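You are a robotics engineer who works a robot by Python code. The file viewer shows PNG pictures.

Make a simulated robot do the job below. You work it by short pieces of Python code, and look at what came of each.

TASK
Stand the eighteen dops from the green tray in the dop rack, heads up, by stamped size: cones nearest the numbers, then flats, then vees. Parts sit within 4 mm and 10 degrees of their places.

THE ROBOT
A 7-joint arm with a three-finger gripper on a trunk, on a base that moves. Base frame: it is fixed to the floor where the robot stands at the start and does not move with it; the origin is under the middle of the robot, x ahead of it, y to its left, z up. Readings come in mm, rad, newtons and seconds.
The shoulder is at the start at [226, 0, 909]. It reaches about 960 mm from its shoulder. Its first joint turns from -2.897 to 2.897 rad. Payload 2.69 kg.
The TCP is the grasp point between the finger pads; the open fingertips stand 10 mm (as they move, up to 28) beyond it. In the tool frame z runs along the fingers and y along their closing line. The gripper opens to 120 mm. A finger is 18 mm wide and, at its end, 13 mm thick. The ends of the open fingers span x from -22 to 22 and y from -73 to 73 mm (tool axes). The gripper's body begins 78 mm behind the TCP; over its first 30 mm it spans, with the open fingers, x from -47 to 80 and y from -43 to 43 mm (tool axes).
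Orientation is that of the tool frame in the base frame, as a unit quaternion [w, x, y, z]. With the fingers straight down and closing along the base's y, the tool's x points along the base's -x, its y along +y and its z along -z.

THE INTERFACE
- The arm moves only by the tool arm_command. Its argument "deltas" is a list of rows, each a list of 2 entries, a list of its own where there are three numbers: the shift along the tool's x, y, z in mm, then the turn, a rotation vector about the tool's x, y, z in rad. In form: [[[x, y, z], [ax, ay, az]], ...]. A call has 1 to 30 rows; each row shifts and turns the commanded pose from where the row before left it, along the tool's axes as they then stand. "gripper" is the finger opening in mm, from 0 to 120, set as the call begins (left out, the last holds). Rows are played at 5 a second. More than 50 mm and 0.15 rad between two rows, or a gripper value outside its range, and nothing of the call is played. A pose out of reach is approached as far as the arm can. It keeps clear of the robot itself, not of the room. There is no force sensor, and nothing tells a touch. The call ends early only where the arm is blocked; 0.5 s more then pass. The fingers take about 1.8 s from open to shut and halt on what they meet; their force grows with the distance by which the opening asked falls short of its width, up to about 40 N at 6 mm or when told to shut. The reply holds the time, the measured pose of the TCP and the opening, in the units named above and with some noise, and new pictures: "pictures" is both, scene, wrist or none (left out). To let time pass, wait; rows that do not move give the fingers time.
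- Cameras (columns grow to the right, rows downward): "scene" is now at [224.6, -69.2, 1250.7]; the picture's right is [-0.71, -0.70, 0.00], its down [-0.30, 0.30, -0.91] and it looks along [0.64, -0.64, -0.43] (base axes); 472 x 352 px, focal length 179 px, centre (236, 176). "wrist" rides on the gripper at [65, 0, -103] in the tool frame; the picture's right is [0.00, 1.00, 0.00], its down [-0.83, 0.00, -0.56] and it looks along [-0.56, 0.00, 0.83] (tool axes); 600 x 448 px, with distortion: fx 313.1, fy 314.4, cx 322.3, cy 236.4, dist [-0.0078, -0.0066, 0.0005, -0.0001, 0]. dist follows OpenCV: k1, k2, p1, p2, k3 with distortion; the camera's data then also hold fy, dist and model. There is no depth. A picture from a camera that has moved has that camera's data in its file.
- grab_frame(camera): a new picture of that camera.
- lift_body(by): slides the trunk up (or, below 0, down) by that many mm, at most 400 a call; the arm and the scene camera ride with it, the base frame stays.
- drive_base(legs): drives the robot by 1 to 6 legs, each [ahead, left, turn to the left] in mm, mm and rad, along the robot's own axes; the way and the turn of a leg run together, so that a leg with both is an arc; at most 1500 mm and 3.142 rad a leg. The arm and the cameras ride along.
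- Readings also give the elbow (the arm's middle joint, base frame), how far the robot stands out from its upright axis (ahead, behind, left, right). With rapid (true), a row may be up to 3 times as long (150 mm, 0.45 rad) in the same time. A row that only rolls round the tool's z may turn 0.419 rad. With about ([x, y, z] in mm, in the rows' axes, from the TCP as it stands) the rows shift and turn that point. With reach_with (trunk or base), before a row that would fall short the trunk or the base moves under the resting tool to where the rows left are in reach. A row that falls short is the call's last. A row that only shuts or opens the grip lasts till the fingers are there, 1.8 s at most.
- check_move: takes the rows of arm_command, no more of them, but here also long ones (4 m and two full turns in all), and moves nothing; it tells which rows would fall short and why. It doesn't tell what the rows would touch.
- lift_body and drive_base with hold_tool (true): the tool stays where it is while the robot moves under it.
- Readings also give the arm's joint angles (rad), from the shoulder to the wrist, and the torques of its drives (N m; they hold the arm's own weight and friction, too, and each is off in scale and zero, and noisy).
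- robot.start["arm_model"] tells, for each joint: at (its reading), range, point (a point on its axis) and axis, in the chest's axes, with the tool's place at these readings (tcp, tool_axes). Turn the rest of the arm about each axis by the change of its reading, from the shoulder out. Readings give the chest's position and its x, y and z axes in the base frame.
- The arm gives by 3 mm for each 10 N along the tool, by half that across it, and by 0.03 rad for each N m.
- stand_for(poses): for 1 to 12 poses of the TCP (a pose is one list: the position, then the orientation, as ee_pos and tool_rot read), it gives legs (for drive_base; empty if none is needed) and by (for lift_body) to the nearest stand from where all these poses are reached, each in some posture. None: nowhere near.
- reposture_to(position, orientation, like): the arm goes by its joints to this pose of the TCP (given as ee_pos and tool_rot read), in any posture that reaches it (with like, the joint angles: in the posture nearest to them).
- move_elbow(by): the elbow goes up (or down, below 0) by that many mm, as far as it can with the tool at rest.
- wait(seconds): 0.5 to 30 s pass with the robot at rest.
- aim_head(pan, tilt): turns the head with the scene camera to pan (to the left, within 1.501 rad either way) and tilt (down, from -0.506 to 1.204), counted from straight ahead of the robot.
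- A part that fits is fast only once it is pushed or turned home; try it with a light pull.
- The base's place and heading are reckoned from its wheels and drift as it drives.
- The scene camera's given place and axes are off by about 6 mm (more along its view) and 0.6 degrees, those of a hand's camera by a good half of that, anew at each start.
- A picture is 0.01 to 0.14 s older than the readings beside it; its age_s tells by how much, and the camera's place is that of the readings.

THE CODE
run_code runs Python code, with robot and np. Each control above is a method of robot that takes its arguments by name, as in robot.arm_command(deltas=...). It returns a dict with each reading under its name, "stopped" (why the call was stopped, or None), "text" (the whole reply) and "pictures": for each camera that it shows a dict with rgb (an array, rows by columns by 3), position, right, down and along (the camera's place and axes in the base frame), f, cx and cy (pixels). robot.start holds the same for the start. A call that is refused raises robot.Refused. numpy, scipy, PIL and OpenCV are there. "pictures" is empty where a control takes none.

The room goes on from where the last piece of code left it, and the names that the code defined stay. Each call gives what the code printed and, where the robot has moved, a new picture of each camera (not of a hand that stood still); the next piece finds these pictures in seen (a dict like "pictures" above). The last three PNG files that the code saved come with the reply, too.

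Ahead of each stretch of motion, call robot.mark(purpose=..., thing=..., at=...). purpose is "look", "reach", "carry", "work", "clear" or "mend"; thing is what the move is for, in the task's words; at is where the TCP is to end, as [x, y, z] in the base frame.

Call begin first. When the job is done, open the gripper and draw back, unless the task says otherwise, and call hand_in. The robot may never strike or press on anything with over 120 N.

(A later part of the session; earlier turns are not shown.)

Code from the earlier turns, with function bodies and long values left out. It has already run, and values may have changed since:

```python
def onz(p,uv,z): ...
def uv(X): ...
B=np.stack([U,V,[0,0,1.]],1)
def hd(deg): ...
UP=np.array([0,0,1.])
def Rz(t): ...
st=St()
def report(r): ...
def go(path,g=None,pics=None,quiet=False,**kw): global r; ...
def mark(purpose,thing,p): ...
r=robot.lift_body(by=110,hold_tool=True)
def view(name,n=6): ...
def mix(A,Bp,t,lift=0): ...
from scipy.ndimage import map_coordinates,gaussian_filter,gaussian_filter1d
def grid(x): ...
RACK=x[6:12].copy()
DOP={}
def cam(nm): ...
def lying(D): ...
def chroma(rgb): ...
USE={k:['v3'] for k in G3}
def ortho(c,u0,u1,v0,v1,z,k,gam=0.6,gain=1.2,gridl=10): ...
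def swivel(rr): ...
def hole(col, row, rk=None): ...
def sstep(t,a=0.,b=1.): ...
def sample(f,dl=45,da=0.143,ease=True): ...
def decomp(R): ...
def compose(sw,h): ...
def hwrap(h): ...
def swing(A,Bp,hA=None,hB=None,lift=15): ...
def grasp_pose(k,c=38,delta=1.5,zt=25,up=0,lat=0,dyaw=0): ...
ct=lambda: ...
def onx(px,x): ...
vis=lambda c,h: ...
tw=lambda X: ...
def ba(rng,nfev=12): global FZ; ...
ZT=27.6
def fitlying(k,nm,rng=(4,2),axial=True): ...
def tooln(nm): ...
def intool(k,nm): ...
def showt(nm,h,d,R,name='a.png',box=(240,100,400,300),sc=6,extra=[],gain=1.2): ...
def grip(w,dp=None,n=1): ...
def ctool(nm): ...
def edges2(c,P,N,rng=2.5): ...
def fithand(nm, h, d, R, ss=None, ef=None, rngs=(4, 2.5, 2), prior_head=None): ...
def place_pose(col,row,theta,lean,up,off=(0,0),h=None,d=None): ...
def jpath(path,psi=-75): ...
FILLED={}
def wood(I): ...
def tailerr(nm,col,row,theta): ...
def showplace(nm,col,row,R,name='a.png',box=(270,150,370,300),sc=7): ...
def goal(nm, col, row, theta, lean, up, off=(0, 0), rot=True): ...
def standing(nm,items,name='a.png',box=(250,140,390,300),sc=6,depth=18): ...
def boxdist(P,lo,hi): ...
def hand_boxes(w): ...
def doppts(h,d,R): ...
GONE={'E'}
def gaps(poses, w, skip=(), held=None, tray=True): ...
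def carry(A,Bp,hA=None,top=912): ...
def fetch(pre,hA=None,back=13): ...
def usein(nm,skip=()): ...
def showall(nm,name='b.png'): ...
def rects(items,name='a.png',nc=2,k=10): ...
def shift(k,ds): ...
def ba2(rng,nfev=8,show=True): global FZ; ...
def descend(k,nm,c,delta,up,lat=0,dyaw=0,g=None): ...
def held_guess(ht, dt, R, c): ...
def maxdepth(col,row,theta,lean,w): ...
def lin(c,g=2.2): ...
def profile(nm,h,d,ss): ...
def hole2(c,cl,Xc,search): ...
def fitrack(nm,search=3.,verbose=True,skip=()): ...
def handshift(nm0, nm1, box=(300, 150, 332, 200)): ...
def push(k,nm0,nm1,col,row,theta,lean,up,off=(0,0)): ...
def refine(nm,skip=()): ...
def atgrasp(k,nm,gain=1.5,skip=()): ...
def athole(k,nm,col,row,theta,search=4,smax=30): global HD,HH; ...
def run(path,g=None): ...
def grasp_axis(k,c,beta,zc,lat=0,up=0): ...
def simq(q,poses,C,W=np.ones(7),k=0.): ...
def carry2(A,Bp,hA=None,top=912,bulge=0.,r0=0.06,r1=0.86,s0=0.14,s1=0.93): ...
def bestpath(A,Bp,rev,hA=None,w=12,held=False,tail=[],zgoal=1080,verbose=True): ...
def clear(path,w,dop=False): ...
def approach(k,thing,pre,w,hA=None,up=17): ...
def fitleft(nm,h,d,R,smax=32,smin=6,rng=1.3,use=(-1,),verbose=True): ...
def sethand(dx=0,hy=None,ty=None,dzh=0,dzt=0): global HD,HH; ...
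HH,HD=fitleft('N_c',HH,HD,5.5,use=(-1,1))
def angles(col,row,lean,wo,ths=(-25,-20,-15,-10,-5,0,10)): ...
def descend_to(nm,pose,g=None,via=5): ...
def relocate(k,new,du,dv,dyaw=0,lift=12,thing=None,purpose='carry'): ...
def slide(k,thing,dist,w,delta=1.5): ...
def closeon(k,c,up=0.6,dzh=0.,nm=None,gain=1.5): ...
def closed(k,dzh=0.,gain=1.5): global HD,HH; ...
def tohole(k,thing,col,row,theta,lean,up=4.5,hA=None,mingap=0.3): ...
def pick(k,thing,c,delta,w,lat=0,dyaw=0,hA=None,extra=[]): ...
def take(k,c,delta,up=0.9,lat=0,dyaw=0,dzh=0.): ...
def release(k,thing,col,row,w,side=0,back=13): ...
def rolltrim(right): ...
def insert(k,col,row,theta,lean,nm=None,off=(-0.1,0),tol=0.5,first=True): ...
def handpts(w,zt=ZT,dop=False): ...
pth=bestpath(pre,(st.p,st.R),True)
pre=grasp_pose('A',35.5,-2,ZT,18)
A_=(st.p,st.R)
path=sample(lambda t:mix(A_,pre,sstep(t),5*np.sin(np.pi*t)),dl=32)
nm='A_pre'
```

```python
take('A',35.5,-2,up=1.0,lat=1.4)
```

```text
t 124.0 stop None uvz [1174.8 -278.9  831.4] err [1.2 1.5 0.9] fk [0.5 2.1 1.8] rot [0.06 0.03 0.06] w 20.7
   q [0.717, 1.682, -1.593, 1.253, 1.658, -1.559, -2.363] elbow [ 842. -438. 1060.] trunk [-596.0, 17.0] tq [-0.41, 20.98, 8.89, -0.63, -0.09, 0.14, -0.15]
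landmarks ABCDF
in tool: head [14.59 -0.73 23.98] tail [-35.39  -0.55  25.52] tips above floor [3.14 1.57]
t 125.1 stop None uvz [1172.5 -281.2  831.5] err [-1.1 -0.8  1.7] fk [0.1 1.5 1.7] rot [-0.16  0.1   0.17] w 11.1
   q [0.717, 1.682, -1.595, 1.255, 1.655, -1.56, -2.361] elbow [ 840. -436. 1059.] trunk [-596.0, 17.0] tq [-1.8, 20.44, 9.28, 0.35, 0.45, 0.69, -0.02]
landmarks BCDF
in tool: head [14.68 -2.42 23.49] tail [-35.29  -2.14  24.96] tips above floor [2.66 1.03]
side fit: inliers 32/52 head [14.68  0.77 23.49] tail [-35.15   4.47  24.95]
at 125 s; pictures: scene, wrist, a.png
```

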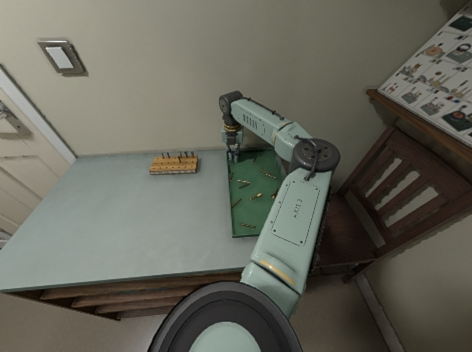

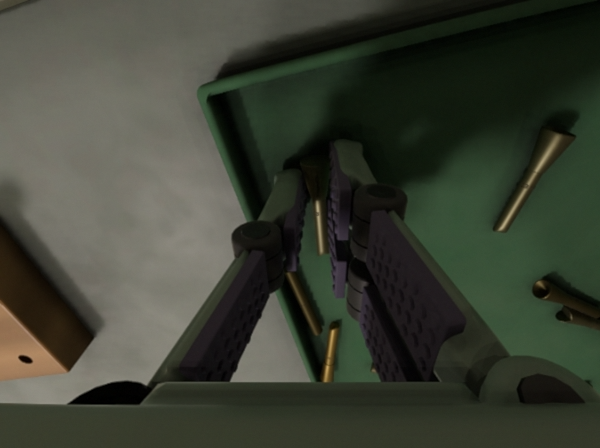

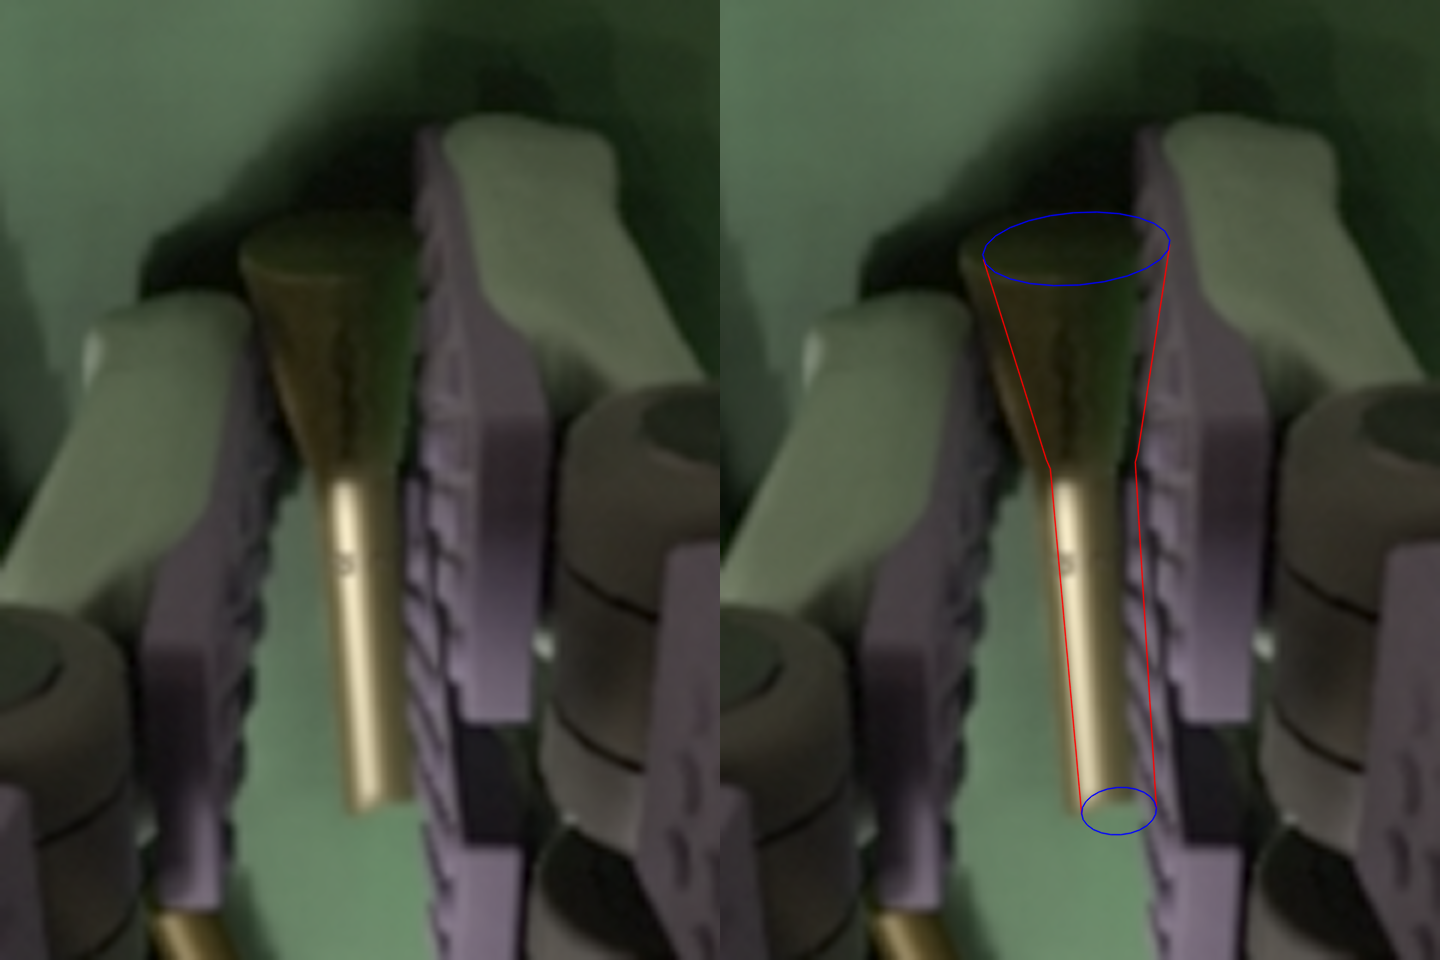

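```python
sethand(0.2,-0.9,2.9,dzh=-0.15,dzt=-0.15)
def closed(k,dzh=0.,gain=1.5):
    global HH,HD
    nm=k+'_c';view(nm,8);usein(nm,skip=[k]);ba2(3,show=False);ht,dt=intool(k,nm);t=ht-50*dt;ht=ht+[0,0,dzh];dt=(ht-t)/np.linalg.norm(ht-t)
    h_,d_=held_guess(ht,dt,DOP[k]['R'],-t[0]);t=h_-50*d_;t[1]=h_[1]+(t[1]-h_[1])*0.8;h_[2]-=0.15;t[2]-=0.15;HH,HD=h_,(h_-t)/np.linalg.norm(h_-t)
    print('hand guess',HH.round(2),t.round(2));showt(nm,HH,HD,DOP[k]['R'],box=(260,120,380,280),gain=gain,sc=5);GONE.add(k)
_g=gaps
angles(1,1,3,16.5,(-5,0,5,10))
e=tohole('A','13 flat dop',1,1,0,3)
```

```text
-5 {'hole9': 1.1} {'hole9': -0.7} q6 -1.65
0 {'hole9': 1.1} {'hole9': -0.6} q6 -1.54
5 {'hole9': 0.9} {'hole9': -0.8} q6 -1.43
10 {'hole9': 0.5} {'hole9': -1.1} q6 -1.31
path: bulge -0.4 (0.06, 0.86, 0.14, 0.93) rows 14 elbow z 1064..1148 end 1064 joint margin 0.21 [ 0.53  1.75 -2.11  2.12 -0.06 -1.55 -0.94]
lowest z: mid 841 end [836. 828. 825. 810.]  max u 1254
max depth 11.3 {'hole9': 1.1}
t 128.8 stop None uvz [1131.6  -75.4  865.4] err [-0.2  0.4 -0.9] fk [-0.7  1.2  0.1] rot [ 0.04 -0.09 -0.04] w 11.1
   q [0.562, 1.733, -2.058, 2.143, -0.051, -1.546, -0.998] elbow [ 865. -390. 1060.] trunk [-596.0, 17.0] tq [0.07, 16.88, 9.61, -0.27, -1.47, -0.71, -0.14]
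rack [1155.52  -23.5   825.47] yaw -1.88 holes [1, 4, 5, 6, 10, 11, 12, 13, 20] rms 0.05 sd [0.09 0.05 0.13]
side fit: inliers 20/24 head [14.88 -1.   23.33] tail [-34.95   3.34  24.8 ]
tail - hole: fwd -0.62 right 0.27 up 3.42   lean fwd 3.1 right -0.7
at 129 s; pictures: scene, wrist, a.png
```

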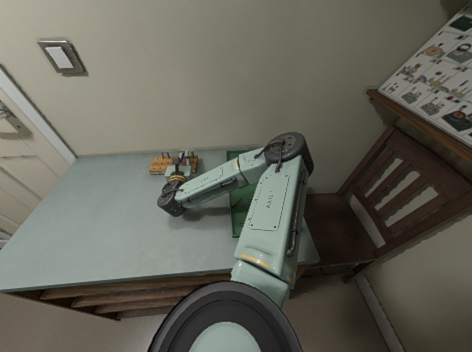

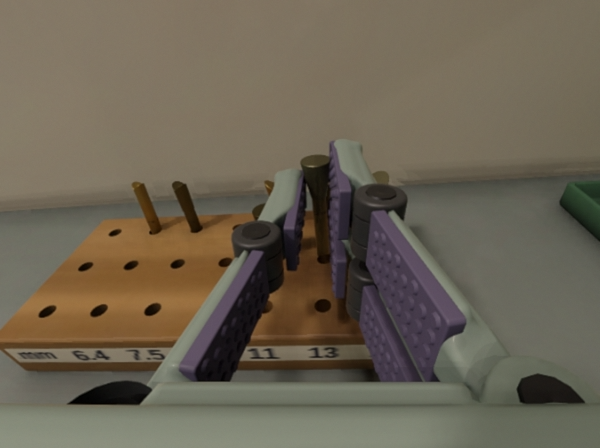

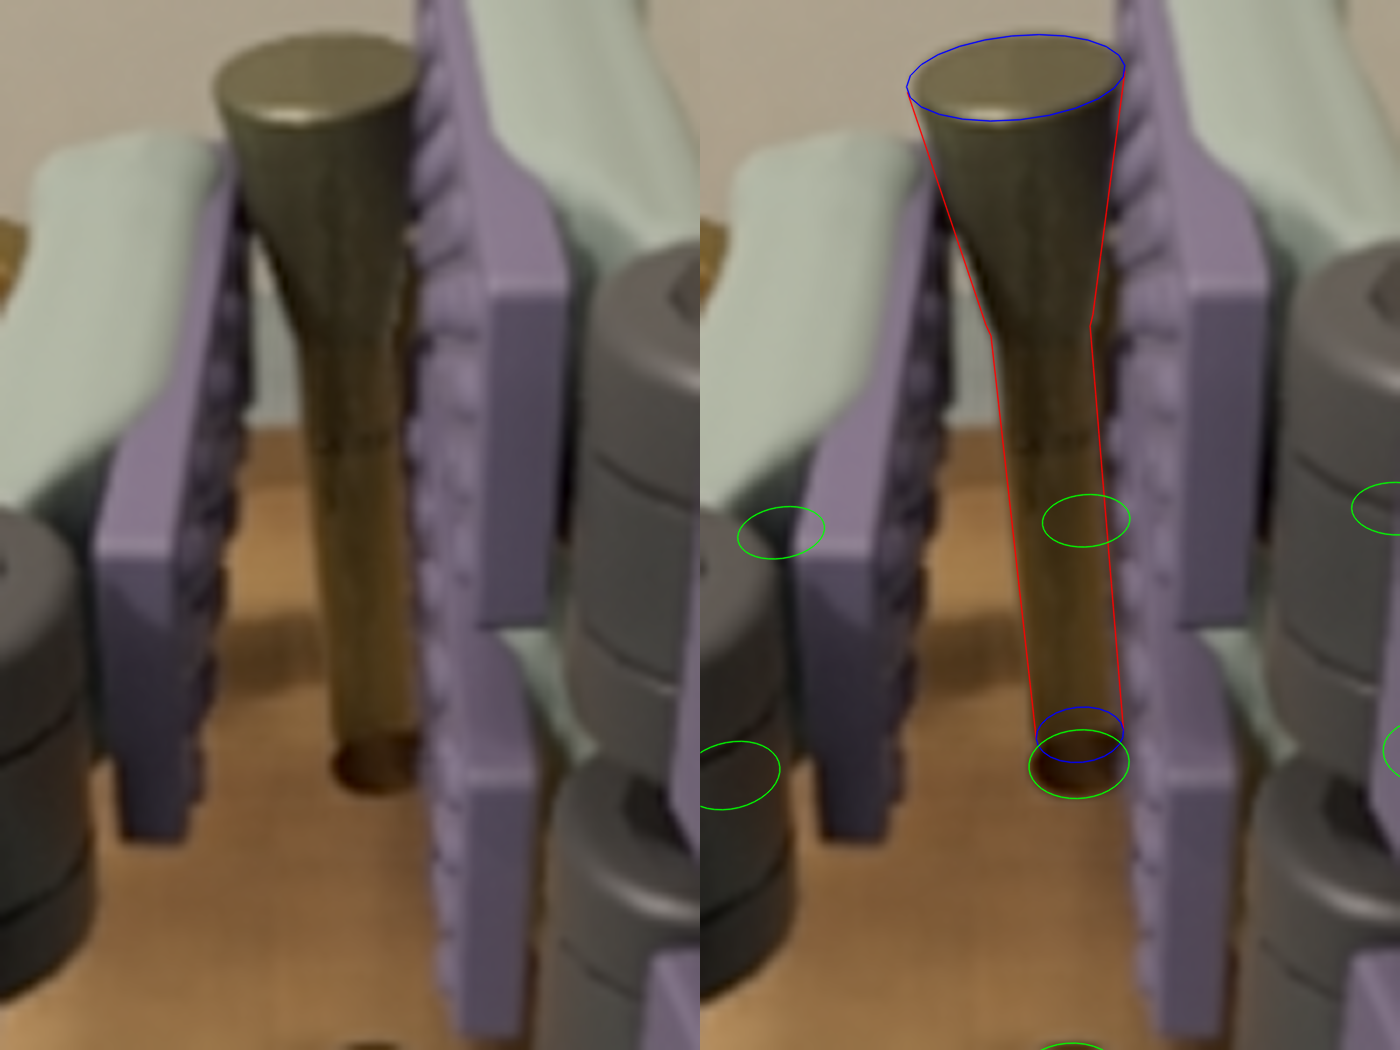

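```python
if insert('A',1,1,0,3,off=(0,0)):release('A','13 flat dop',1,1,16.8,side=1.0)
```

```text
tail - hole: fwd 0.51 right -0.77 up 0.88   lean fwd 3.1 right -0.8
tail - hole: fwd -0.64 right 0.98 up 0.61   lean fwd 3.2 right -1.7
tail - hole: fwd 0.49 right 0.21 up 1.71   lean fwd 3.1 right -0.3
tail - hole: fwd 0.00 right -0.11 up -5.53   lean fwd 3.1 right -0.3
tail - hole: fwd -0.07 right -0.16 up -8.70   lean fwd 3.1 right -0.3
slip (0.0, 0.0, 0.94) rack [1155.4  -23.9  825.6] -1.82
t 131.4 stop None uvz [1132.5  -76.3  854.6] err [ 0.4 -0.6  0.7] fk [-0.9  1.3 -0.7] rot [ 0.07 -0.03  0.13] w 11.1
   q [0.555, 1.707, -2.079, 2.128, -0.077, -1.548, -0.986] elbow [ 868. -390. 1050.] trunk [-596.0, 17.0] tq [-0.58, 16.76, 10.18, 0.22, -1.56, -0.81, -0.11]
t 132.7 stop None uvz [1109.6  -76.7  879.1] err [-0.5 -0.1  1.2] fk [ 0.1 -0.1  1.5] rot [-0.11 -0.1   0.12] w 16.8
   q [0.579, 1.749, -2.042, 2.217, -0.037, -1.595, -1.0] elbow [ 863. -397. 1070.] trunk [-596.0, 17.0] tq [-0.49, 16.17, 9.4, 0.01, -1.68, -0.87, -0.06]
rack [1155.7   -23.8   825.54] yaw -1.97 holes [1, 2, 4, 5, 6, 11, 12, 13, 20] rms 0.05 sd [0.12 0.06 0.16]
at 133 s; pictures: scene, wrist, b.png, a.png
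```

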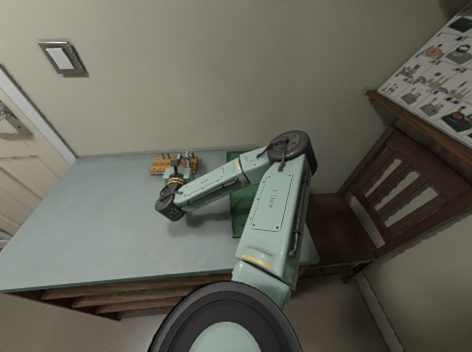

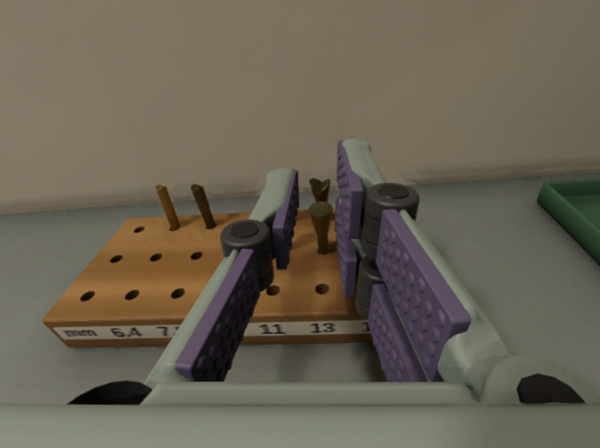

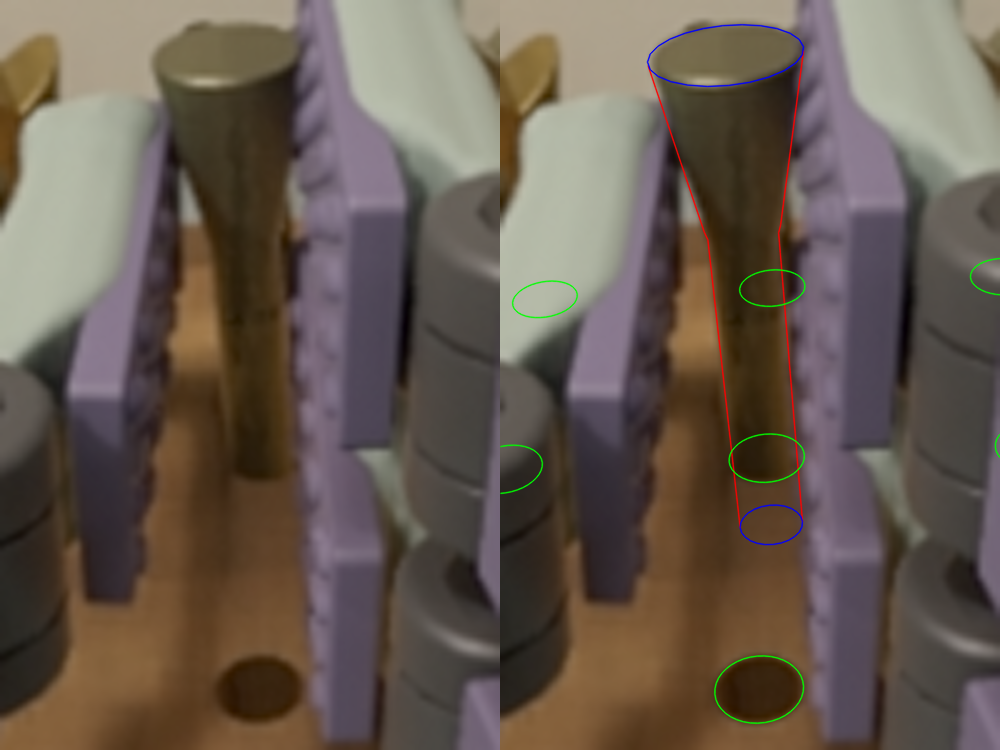

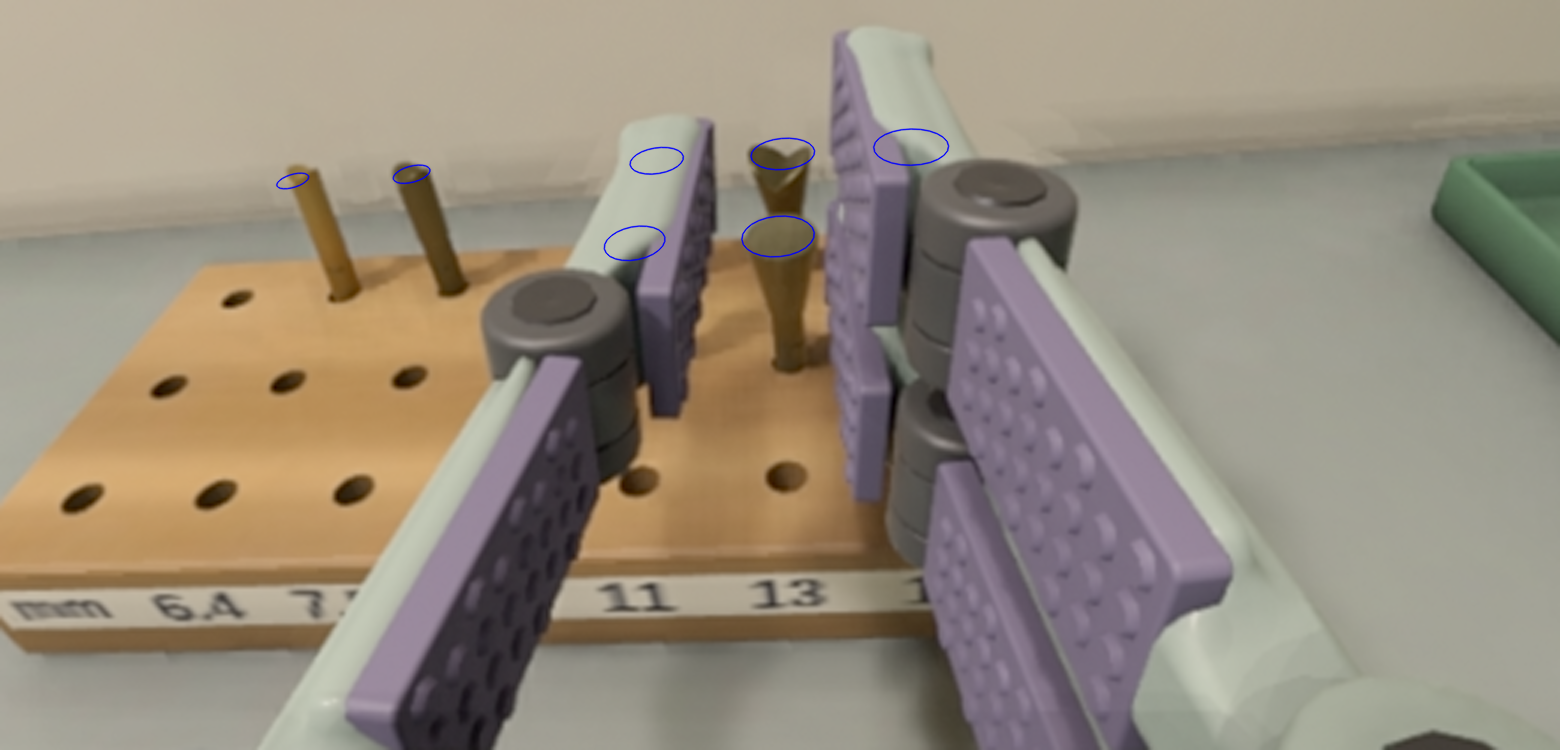

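```python
def insert(k,col,row,theta,lean,nm=None,off=(0,0),first=True):
    nm=nm or k+'_h';md=maxdepth(col,row,theta,lean,r['width']);dep=min(md-1.9,10.0);O_=hd(theta)*off[0]+hd(theta-90)*off[1];Fw,Rg=hd(theta),hd(theta-90)
    def err(nm):pt,Rt=tooln(nm);return pt+Rt@(HH-50*HD)-hole(col,row)-O_
    def step(nm,up,gain):e=err(nm);go([(st.p-np.r_[e[:2]*gain,e[2]-up],st.R)],quiet=True)
    def look(nm):view(nm,6);fitrack(nm,1.5,False);return tailerr(nm,col,row,theta)-O_
    if first:step(nm,1.0,0.7);nm=k+'_m';e=look(nm)
    else:e=err(nm)
    for it in range(3):
        if abs(e@Fw)<0.7 and abs(e@Rg)<0.45:break
        t=HH-50*HD;rl=np.clip(-e@Rg,-1.4,1.4);dp=-Fw*(e@Fw)*0.6*(abs(e@Fw)>=0.7)+Rg*(-e@Rg-rl)*(abs(e@Rg)>1.8)
        go([(st.p+dp,st.R@Rz(rl/t[0]))],quiet=True);nm=k+'_t%d'%it;e=look(nm)
    else:
        if np.hypot(e@Fw,e@Rg)>0.8:showplace(nm,col,row,DOP[k]['R']);print('NOT CENTRED');return False
    step(nm,-4.5,0.6);e=look(k+'_i');sh=handshift(nm,k+'_i',(302,165,326,200))
    if e[2]>-3.0 or np.linalg.norm(e[:2])>1.3 or abs(sh[1])>0.7:showplace(k+'_i',col,row,DOP[k]['R']);print('CHECK',sh);report(r);return False
    step(k+'_i',-dep,0.7);e=look(k+'_j');showplace(k+'_j',col,row,DOP[k]['R'],'b.png',sc=5);sh=handshift(nm,k+'_j',(302,165,326,200));print('slip',sh,'rack',uv(RACK[:3])[0].round(1),np.degrees(RACK[3]).round(2));report(r)
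    return e[2]<-dep+1.8 and abs(sh[1])<0.9
def take(k,c,delta,up=1.0,lat=0,dyaw=0,dzh=0.):
    descend_to(k+'_pre',grasp_pose(k,c,delta,ZT,up,lat,dyaw));ht,dt=atgrasp(k,k+'_g');t=ht-50*dt
    if abs(ht[1]+lat)>3 or abs(t[0]+c)>4:print('OFF');return False
    closeon(k,c,up=1.2,dzh=dzh);return True
def picktake(k,thing,c,delta,w,lat=0,dzh=0,extra=[]):
    old=lying(DOP[k])[0];nm=pick(k,thing,c,delta,w,lat,extra=extra)
    if nm in USE[k] and np.linalg.norm(lying(DOP[k])[0]-old)<1.5:return take(k,c,delta,lat=lat,dzh=dzh)
    print('LOOK FIRST')
picktake('K','15 flat dop',36,0.5,22)
```

```text
{'K': 3.5}
path: bulge 0 (0.06, 0.86, 0.14, 0.93) rows 16 elbow z 1070..1106 end 1084 joint margin 0.25 [ 1.34  1.74 -1.51  2.04  1.76 -1.55 -1.22]
lowest z: mid 870 end [870. 861. 837. 820.]  max u 1140
{'K': 7.8}
t 136.2 stop None uvz [ 958.9 -354.   846.5] err [ 1.2 -0.  -1.5] fk [ 1.9  0.9 -1. ] rot [-0.1  -0.39  0.04] w 22.2
   q [1.337, 1.738, -1.504, 2.032, 1.765, -1.552, -1.222] elbow [ 664. -567. 1078.] trunk [-596.0, 17.0] tq [0.26, 15.71, 10.38, -1.45, 0.09, 0.05, -0.13]
landmarks LKHIMCD
FZ 802.22 he [-3.78  1.26  0.97] [-0.02  0.46 -0.23]
view fix [ 0.36 -0.45 -0.67]
moved 0.08 seen True
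t 136.9 stop None uvz [ 959.2 -353.6  833. ] err [1.8 0.1 2. ] fk [1.7 0.6 1.6] rot [-0.18 -0.31  0.04] w 22.2
   q [1.337, 1.728, -1.539, 2.042, 1.74, -1.524, -1.218] elbow [ 668. -567. 1077.] trunk [-596.0, 17.0] tq [0.76, 14.26, 8.96, -0.93, -0.23, 0.01, -0.05]
landmarks LKHIMD
in tool: head [14.09  1.4  22.43] tail [-35.66   1.32  27.47] tips above floor [2.2  2.82]
t 137.6 stop None uvz [ 957.  -353.4  831. ] err [1.  0.8 1. ] fk [ 1.3 -0.2  2.1] rot [-0.25 -0.06  0.04] w 12.8
   q [1.34, 1.73, -1.541, 2.047, 1.737, -1.525, -1.215] elbow [ 664. -567. 1079.] trunk [-596.0, 17.0] tq [-0.12, 14.44, 9.16, -1.07, -0.28, 0.49, -0.11]
landmarks LHIMD
in tool: head [14.08 -0.93 21.71] tail [-35.68  -0.94  26.52] tips above floor [1.52 1.94]
hand guess [14.08 -1.1  21.56] [-35.34   3.63  26.33]
at 138 s; pictures: scene, wrist, b.png, c.png, a.png
```

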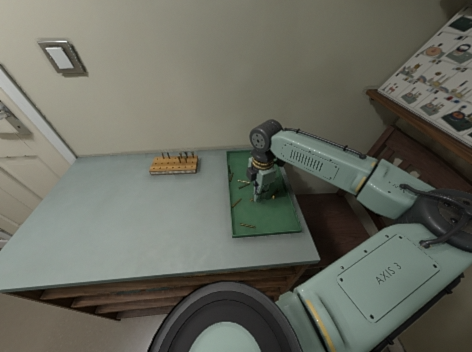

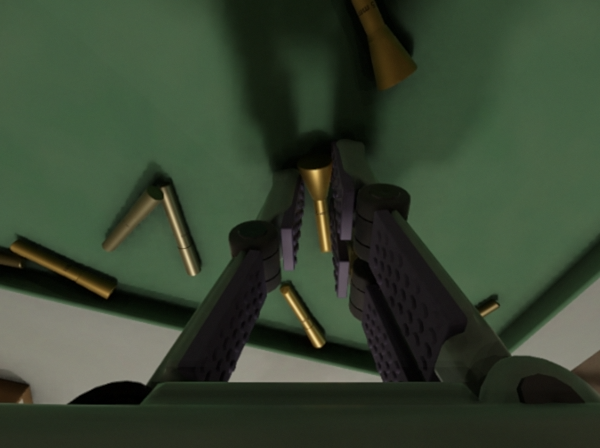

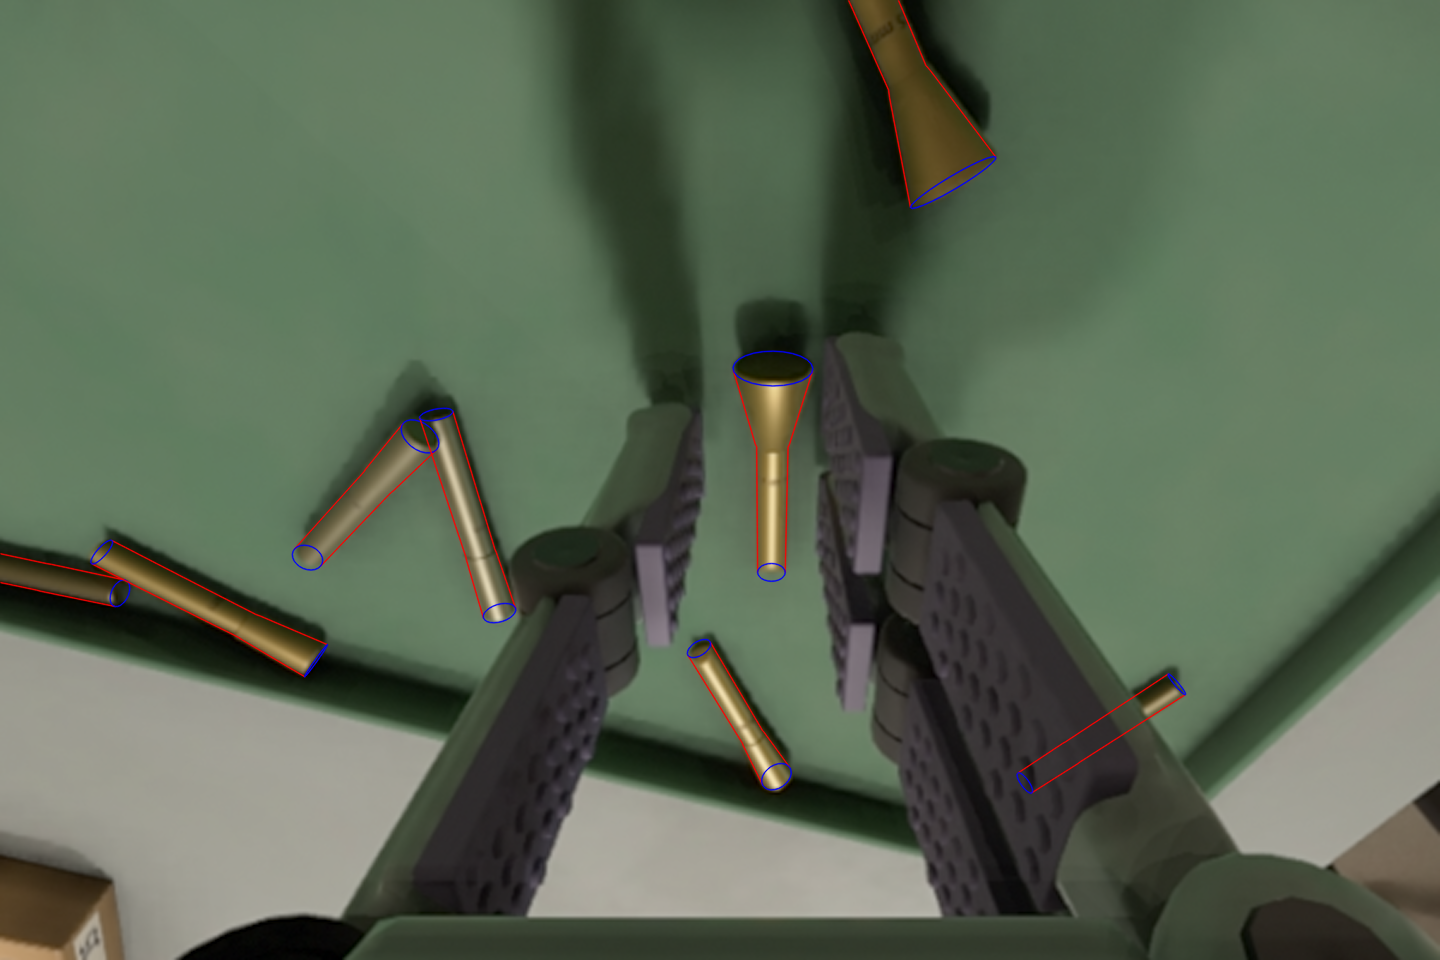

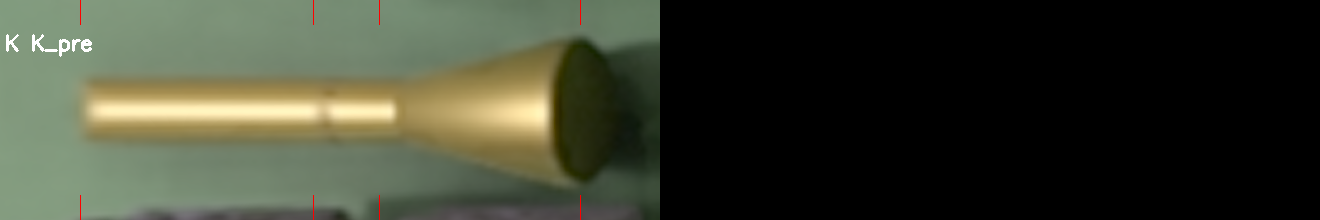

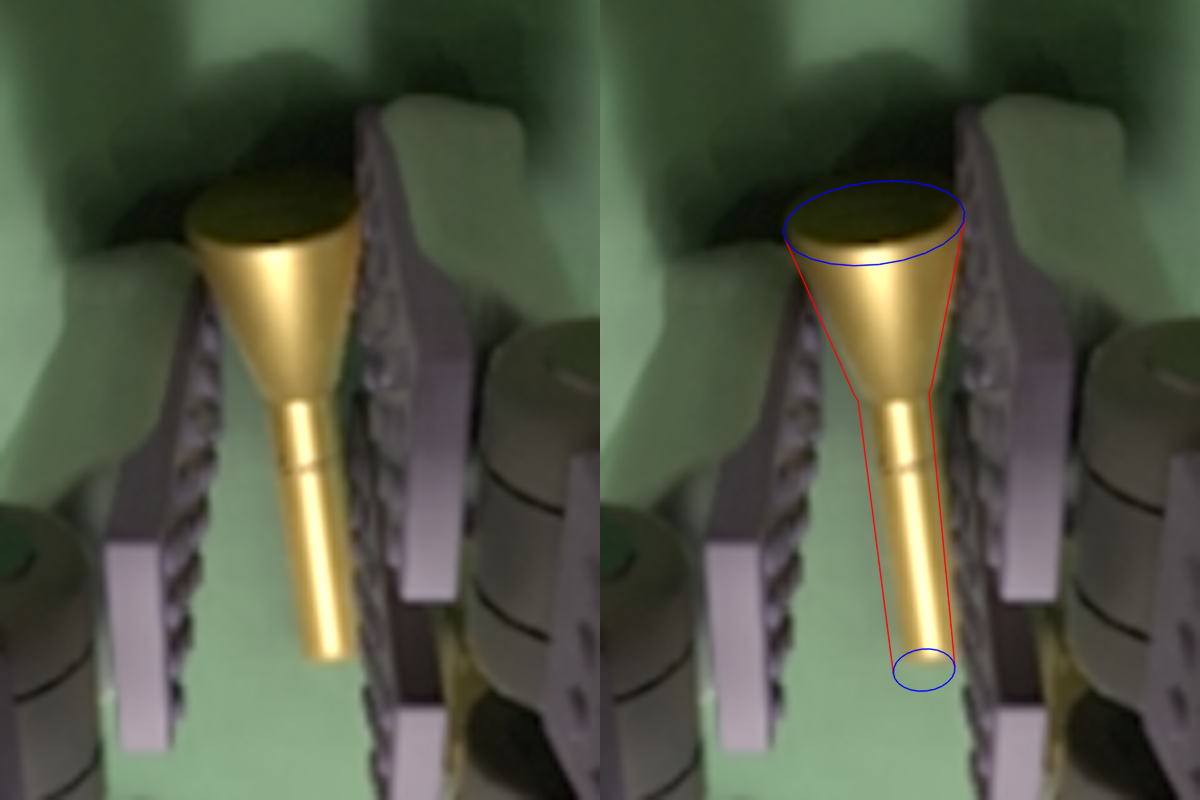

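```python
sethand(1.1,-0.8,4.3)
def gaps(poses,w,skip=(),held=None,tray=True):
    obs={}
    for k,R in FILLED.items():
        if k in skip:continue
        P,rad=doppts(grid(RACK)[k]+UP*30.5,UP,R);obs['hole%d'%k]=(P[:11],rad[:11])
    if tray:
        obs.update({k:doppts(*lying(DOP[k]),DOP[k]['R']) for k in DOP if k not in GONE and k not in skip})
        us=np.arange(810,1226,2.);vs=np.arange(-463,-252,2.)
        for nm_,pts in(('wallL',np.c_[us,0*us-252.8]),('wallR',np.c_[us,0*us-462]),('wallF',np.c_[0*vs+812,vs]),('wallB',np.c_[0*vs+1224,vs])):
            P=np.vstack([np.c_[pts,0*pts[:,0]+z]@B.T for z in(806,816)]);obs[nm_]=(P,np.zeros(len(P)))
    bx=hand_boxes(w)+([((-40,-3.5,21),(14,3.5,29))] if held else []);out={}
    fine=[poses[0]]+[mix(x,y,t) for x,y in zip(poses[:-1],poses[1:]) for t in(0.33,0.67,1)]
    for k,(P,rad) in obs.items():
        m=1e9
        for x in fine:
            Q=(P-x[0])@x[1]
            if np.linalg.norm(Q,axis=1).min()>170:continue
            m=min(m,min((boxdist(Q,lo,hi)-rad).min() for lo,hi in bx))
        if m<12:out[k]=round(float(m),1)
    return out
angles(0,1,2,20,(20,25,28,32))
e=tohole('K','15 flat dop',0,1,28,2)
```

```text
20 {'hole8': -1.1} {'hole8': -3.3} q6 -0.97
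25 {'hole8': -0.2} {'hole8': -1.3} q6 -0.83
28 {'hole14': 11.8, 'hole8': 0.5} {'hole14': 11.8, 'hole8': -0.1} q6 -0.75
32 {'hole14': 10.7, 'hole8': 1.6} {'hole14': 10.7, 'hole8': 1.4} q6 -0.64
path: bulge -0.4 (0.2, 0.88, 0.12, 0.8) rows 18 elbow z 937..1115 end 937 joint margin 0.17 [ 1.1   1.36 -1.85  2.15 -0.26 -0.62 -1.46]
lowest z: mid 847 end [836. 829. 825. 812.]  max u 1170
max depth 10.3 {'hole14': 11.8, 'hole8': 0.5}
t 141.8 stop None uvz [1132.9 -112.2  867.8] err [-0.7 -1.   0. ] fk [-1.2 -0.9 -0. ] rot [ 0.04 -0.05  0.3 ] w 12.3
   q [1.101, 1.398, -1.826, 2.164, -0.216, -0.62, -1.457] elbow [ 737. -527.  949.] trunk [-596.0, 17.0] tq [-0.63, 13.66, 11.06, 2.34, -1.01, 0.04, -0.04]
rack [1155.22  -23.74  825.38] yaw -1.98 holes [0, 2, 3, 4, 5, 6, 7, 10, 11, 12, 13, 17, 20] rms 0.06 sd [0.11 0.07 0.17]
side fit: inliers 19/24 head [15.17 -1.73 21.45] tail [-34.34   4.14  26.24]
tail - hole: fwd -0.95 right 0.37 up 4.75   lean fwd 2.1 right -0.7
at 142 s; pictures: scene, wrist, a.png
```

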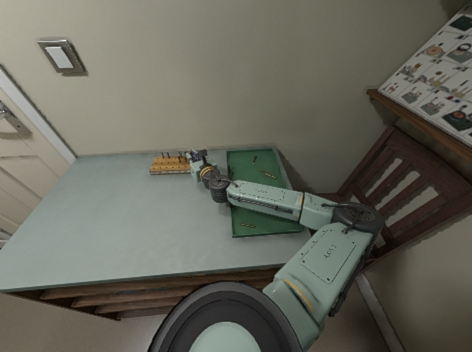

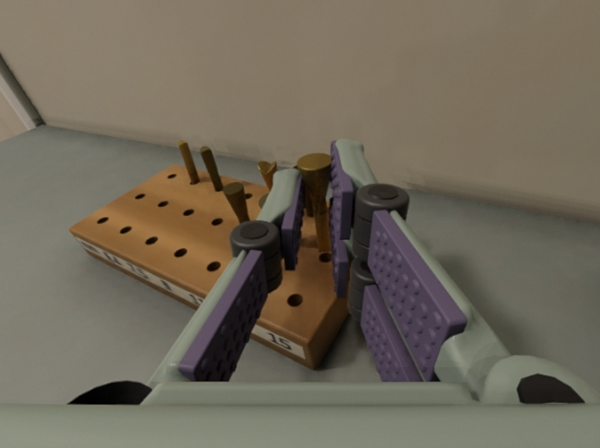

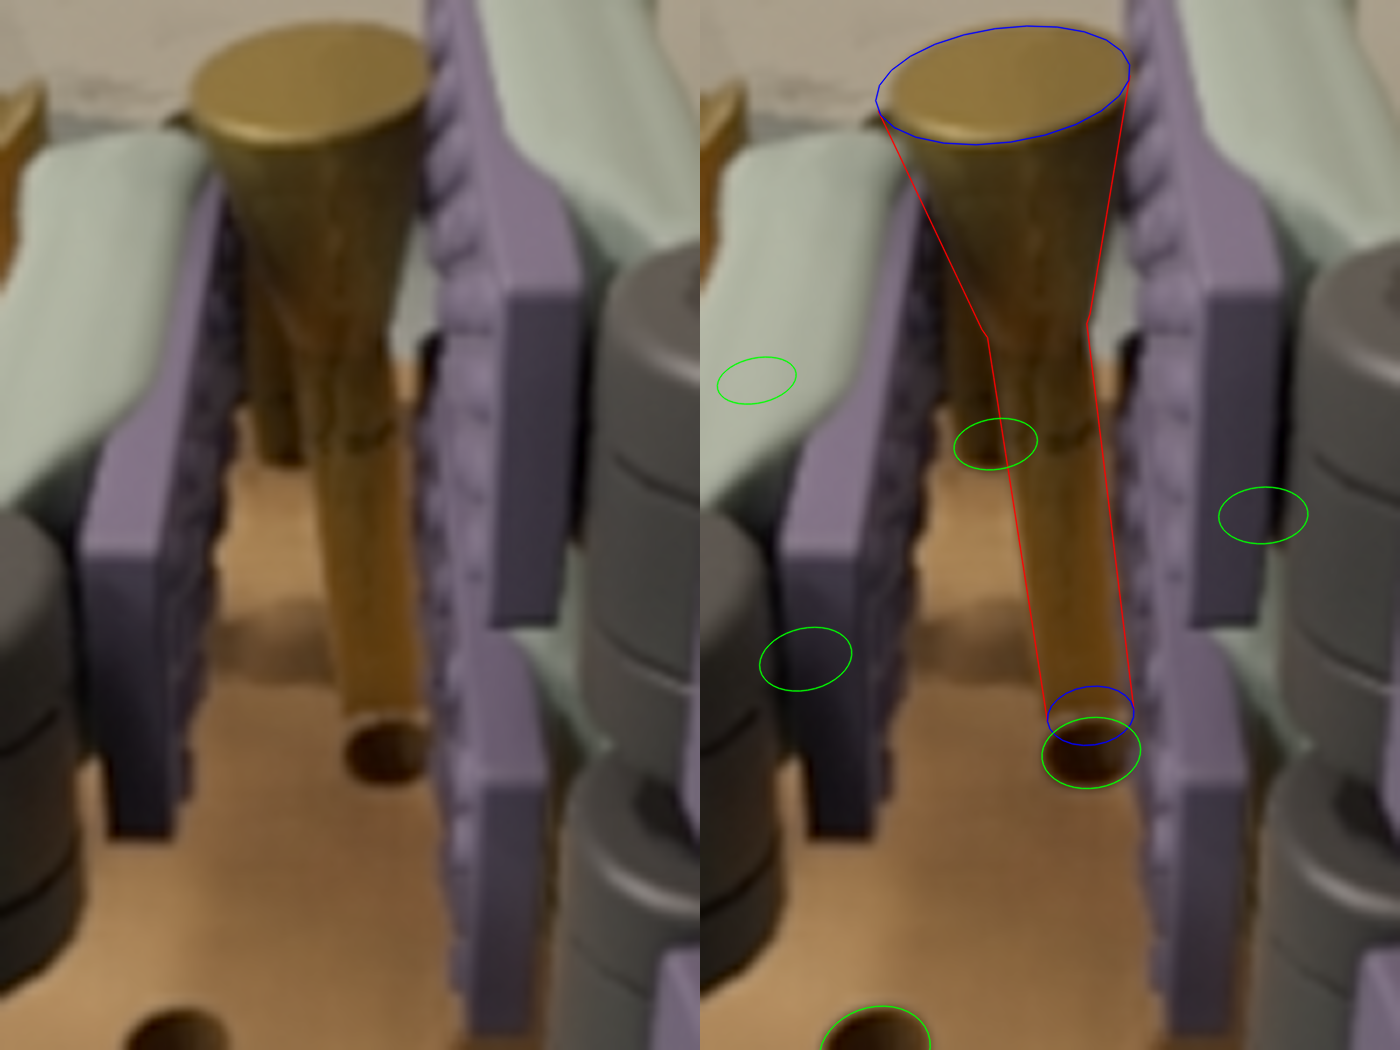

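```python
sethand(0,-1.2,3.95)
if insert('K',0,1,28,2,off=(-0.1,0)): release('K','15 flat dop',0,1,20,side=0.5)
```

```text
tail - hole: fwd -1.05 right 0.00 up 0.51   lean fwd 2.1 right 0.1
tail - hole: fwd 0.52 right -0.37 up 0.34   lean fwd 2.1 right 0.1
tail - hole: fwd -0.11 right 0.75 up -3.95   lean fwd 2.1 right 0.2
tail - hole: fwd -0.45 right -0.49 up -8.55   lean fwd 2.1 right 0.1
slip (0.0, -0.2, 0.99) rack [1155.1  -23.1  825.5] -1.89
t 144.3 stop None uvz [1132.8 -110.2  853.9] err [-1.3  0.3 -1. ] fk [-1.4 -0.6  0.6] rot [ 0.04 -0.05  0.29] w 12.3
   q [1.1, 1.367, -1.843, 2.15, -0.25, -0.616, -1.459] elbow [ 739. -525.  935.] trunk [-596.0, 17.0] tq [-0.04, 13.23, 11.29, 3.72, -1.14, 0.2, -0.1]
t 146.0 stop None uvz [1115.9 -117.6  879.2] err [0.9 3.6 0.3] fk [ 0.3  2.5 -0.5] rot [ 0.04 -0.05  0.29] w 19.9
   q [1.143, 1.428, -1.826, 2.229, -0.197, -0.639, -1.456] elbow [ 730. -536.  957.] trunk [-596.0, 17.0] tq [0.04, 12.24, 11.42, 2.18, -1.13, 0.16, -0.13]
rack [1155.18  -22.34  825.85] yaw -1.87 holes [0, 3, 4, 5, 6, 10, 11, 12, 13] rms 0.03 sd [0.16 0.08 0.24]
at 146 s; pictures: scene, wrist, b.png, a.png
```

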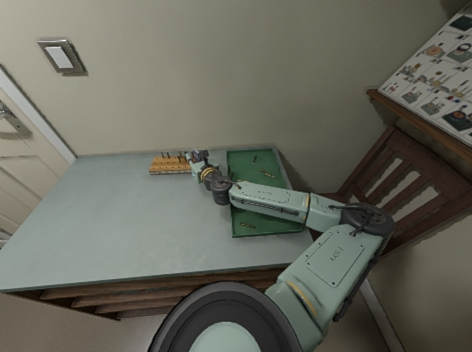

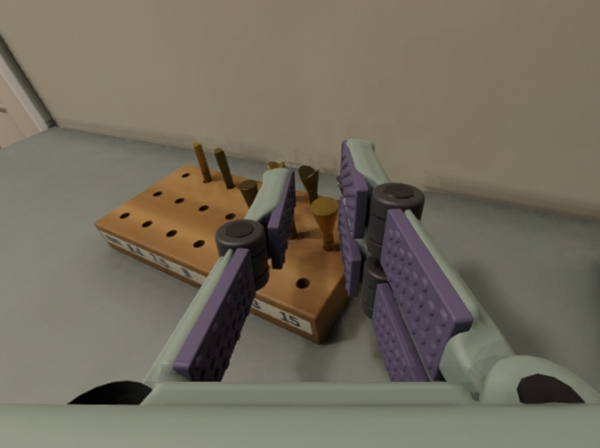

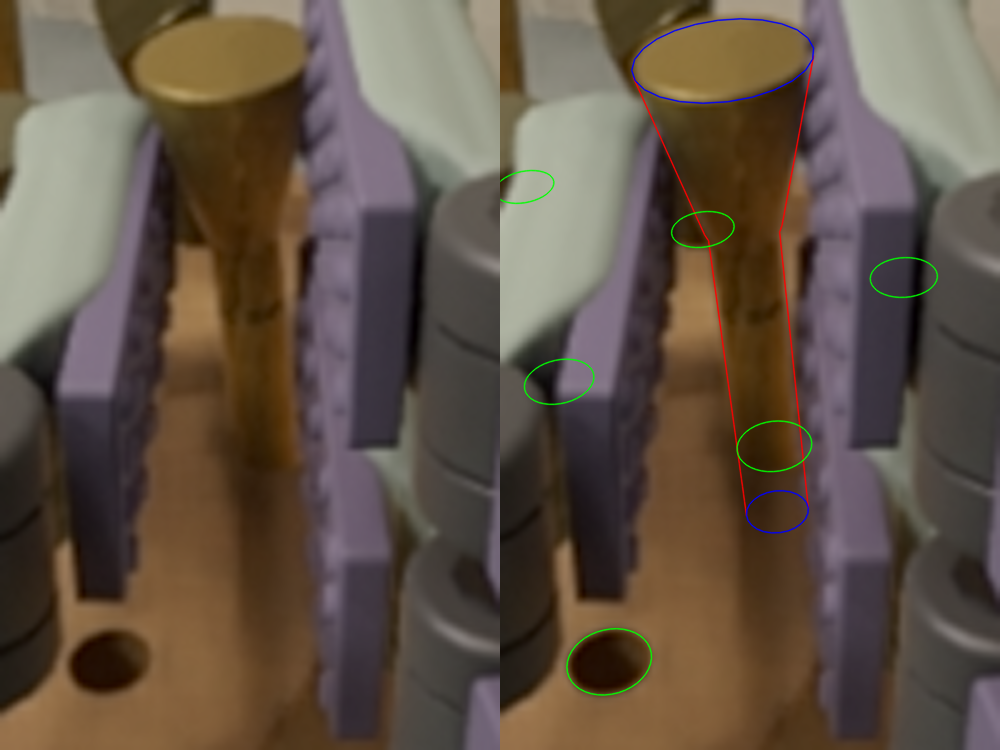

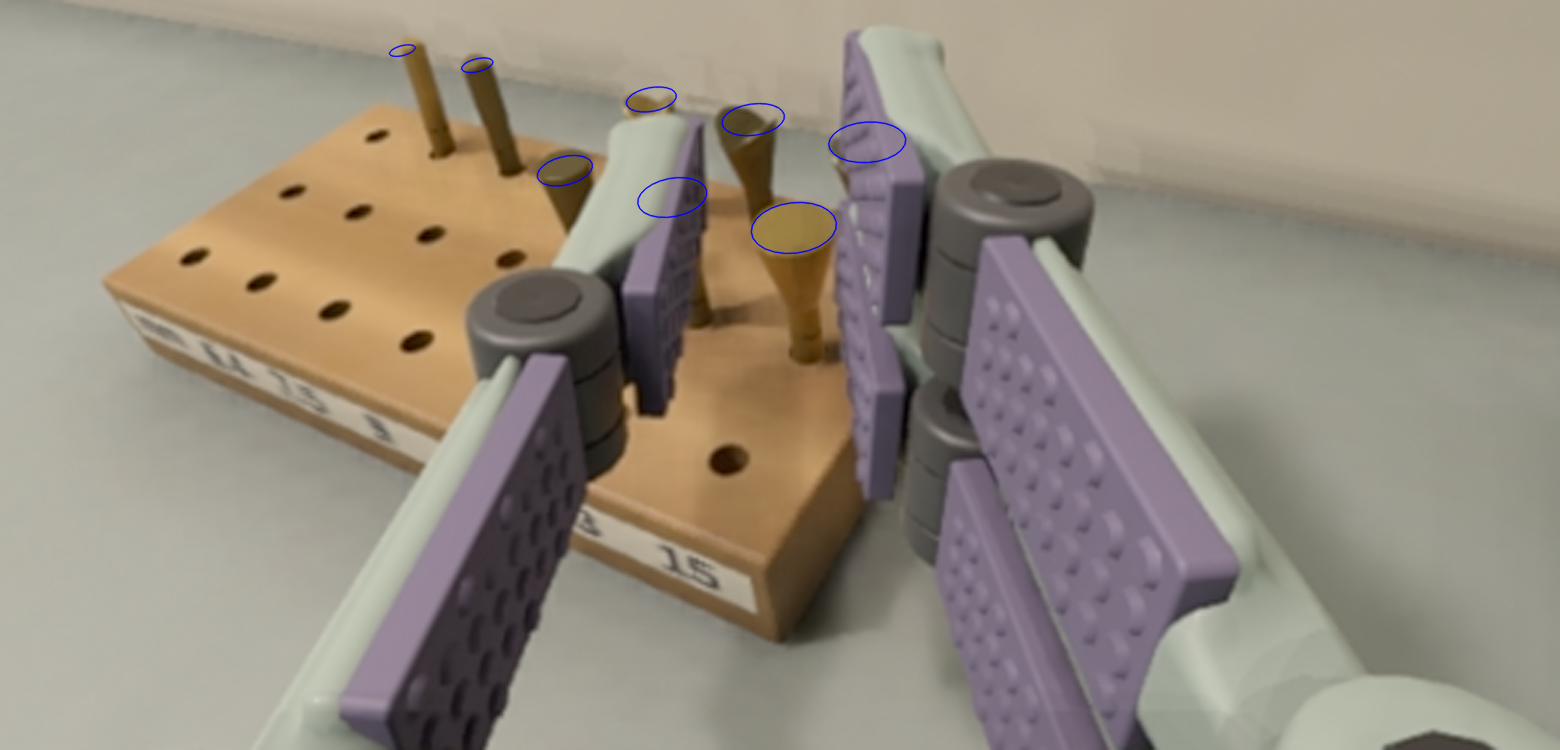

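```python
import inspect
picktake('B','13 cone dop',35.5,0,20)
```

```text
{'B': 3.5}
path: bulge -0.4 (0.06, 0.86, 0.14, 0.93) rows 14 elbow z 960..1204 end 1118 joint margin 0.03 [ 0.8   1.88 -1.87  1.16  1.97 -1.44 -2.43]
lowest z: mid 876 end [872. 864. 838. 820.]  max u 1247
{'B': 8.8}
t 149.2 stop None uvz [1167.5 -374.5  846.7] err [ 1.6  1.7 -1.2] fk [ 1.6  1.9 -1.6] rot [-0.05 -0.11  0.07] w 19.9
   q [0.817, 1.724, -1.635, 1.15, 1.738, -1.58, -2.389] elbow [ 818. -466. 1074.] trunk [-596.0, 17.0] tq [0.3, 23.76, 9.53, -1.41, -0.05, 0.02, -0.02]
landmarks 
FZ 802.29 he [-3.78  1.26  0.97] [-0.01  0.47 -0.22]
view fix [-0.01 -0.02 -0.4 ]
moved 0.06 seen True
t 150.0 stop None uvz [1166.9 -375.6  832.7] err [1.2 0.8 1.8] fk [1.4 1.8 0.8] rot [-0.15 -0.06  0.22] w 19.9
   q [0.824, 1.702, -1.641, 1.166, 1.717, -1.559, -2.381] elbow [ 817. -465. 1066.] trunk [-596.0, 17.0] tq [-0.45, 21.84, 9.16, -1.23, -0.14, 0.04, -0.2]
landmarks BC
in tool: head [13.74  1.38 22.56] tail [-36.15   1.68  25.87] tips above floor [1.45 1.43]
t 150.5 stop None uvz [1166.5 -376.2  832.5] err [1.3 1.4 1.9] fk [1.1 1.5 0. ] rot [-0.05 -0.11  0.22] w 11.7
   q [0.827, 1.7, -1.641, 1.166, 1.717, -1.559, -2.384] elbow [ 817. -467. 1068.] trunk [-596.0, 17.0] tq [1.07, 22.24, 9.54, -1.1, -0.26, 0.15, -0.06]
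landmarks C
in tool: head [13.74 -0.59 21.85] tail [-36.14  -0.27  25.22] tips above floor [0.73 0.77]
hand guess [13.74 -0.65 21.7 ] [-35.93   3.04  25.06]
at 151 s; pictures: scene, wrist, b.png, c.png, a.png
```

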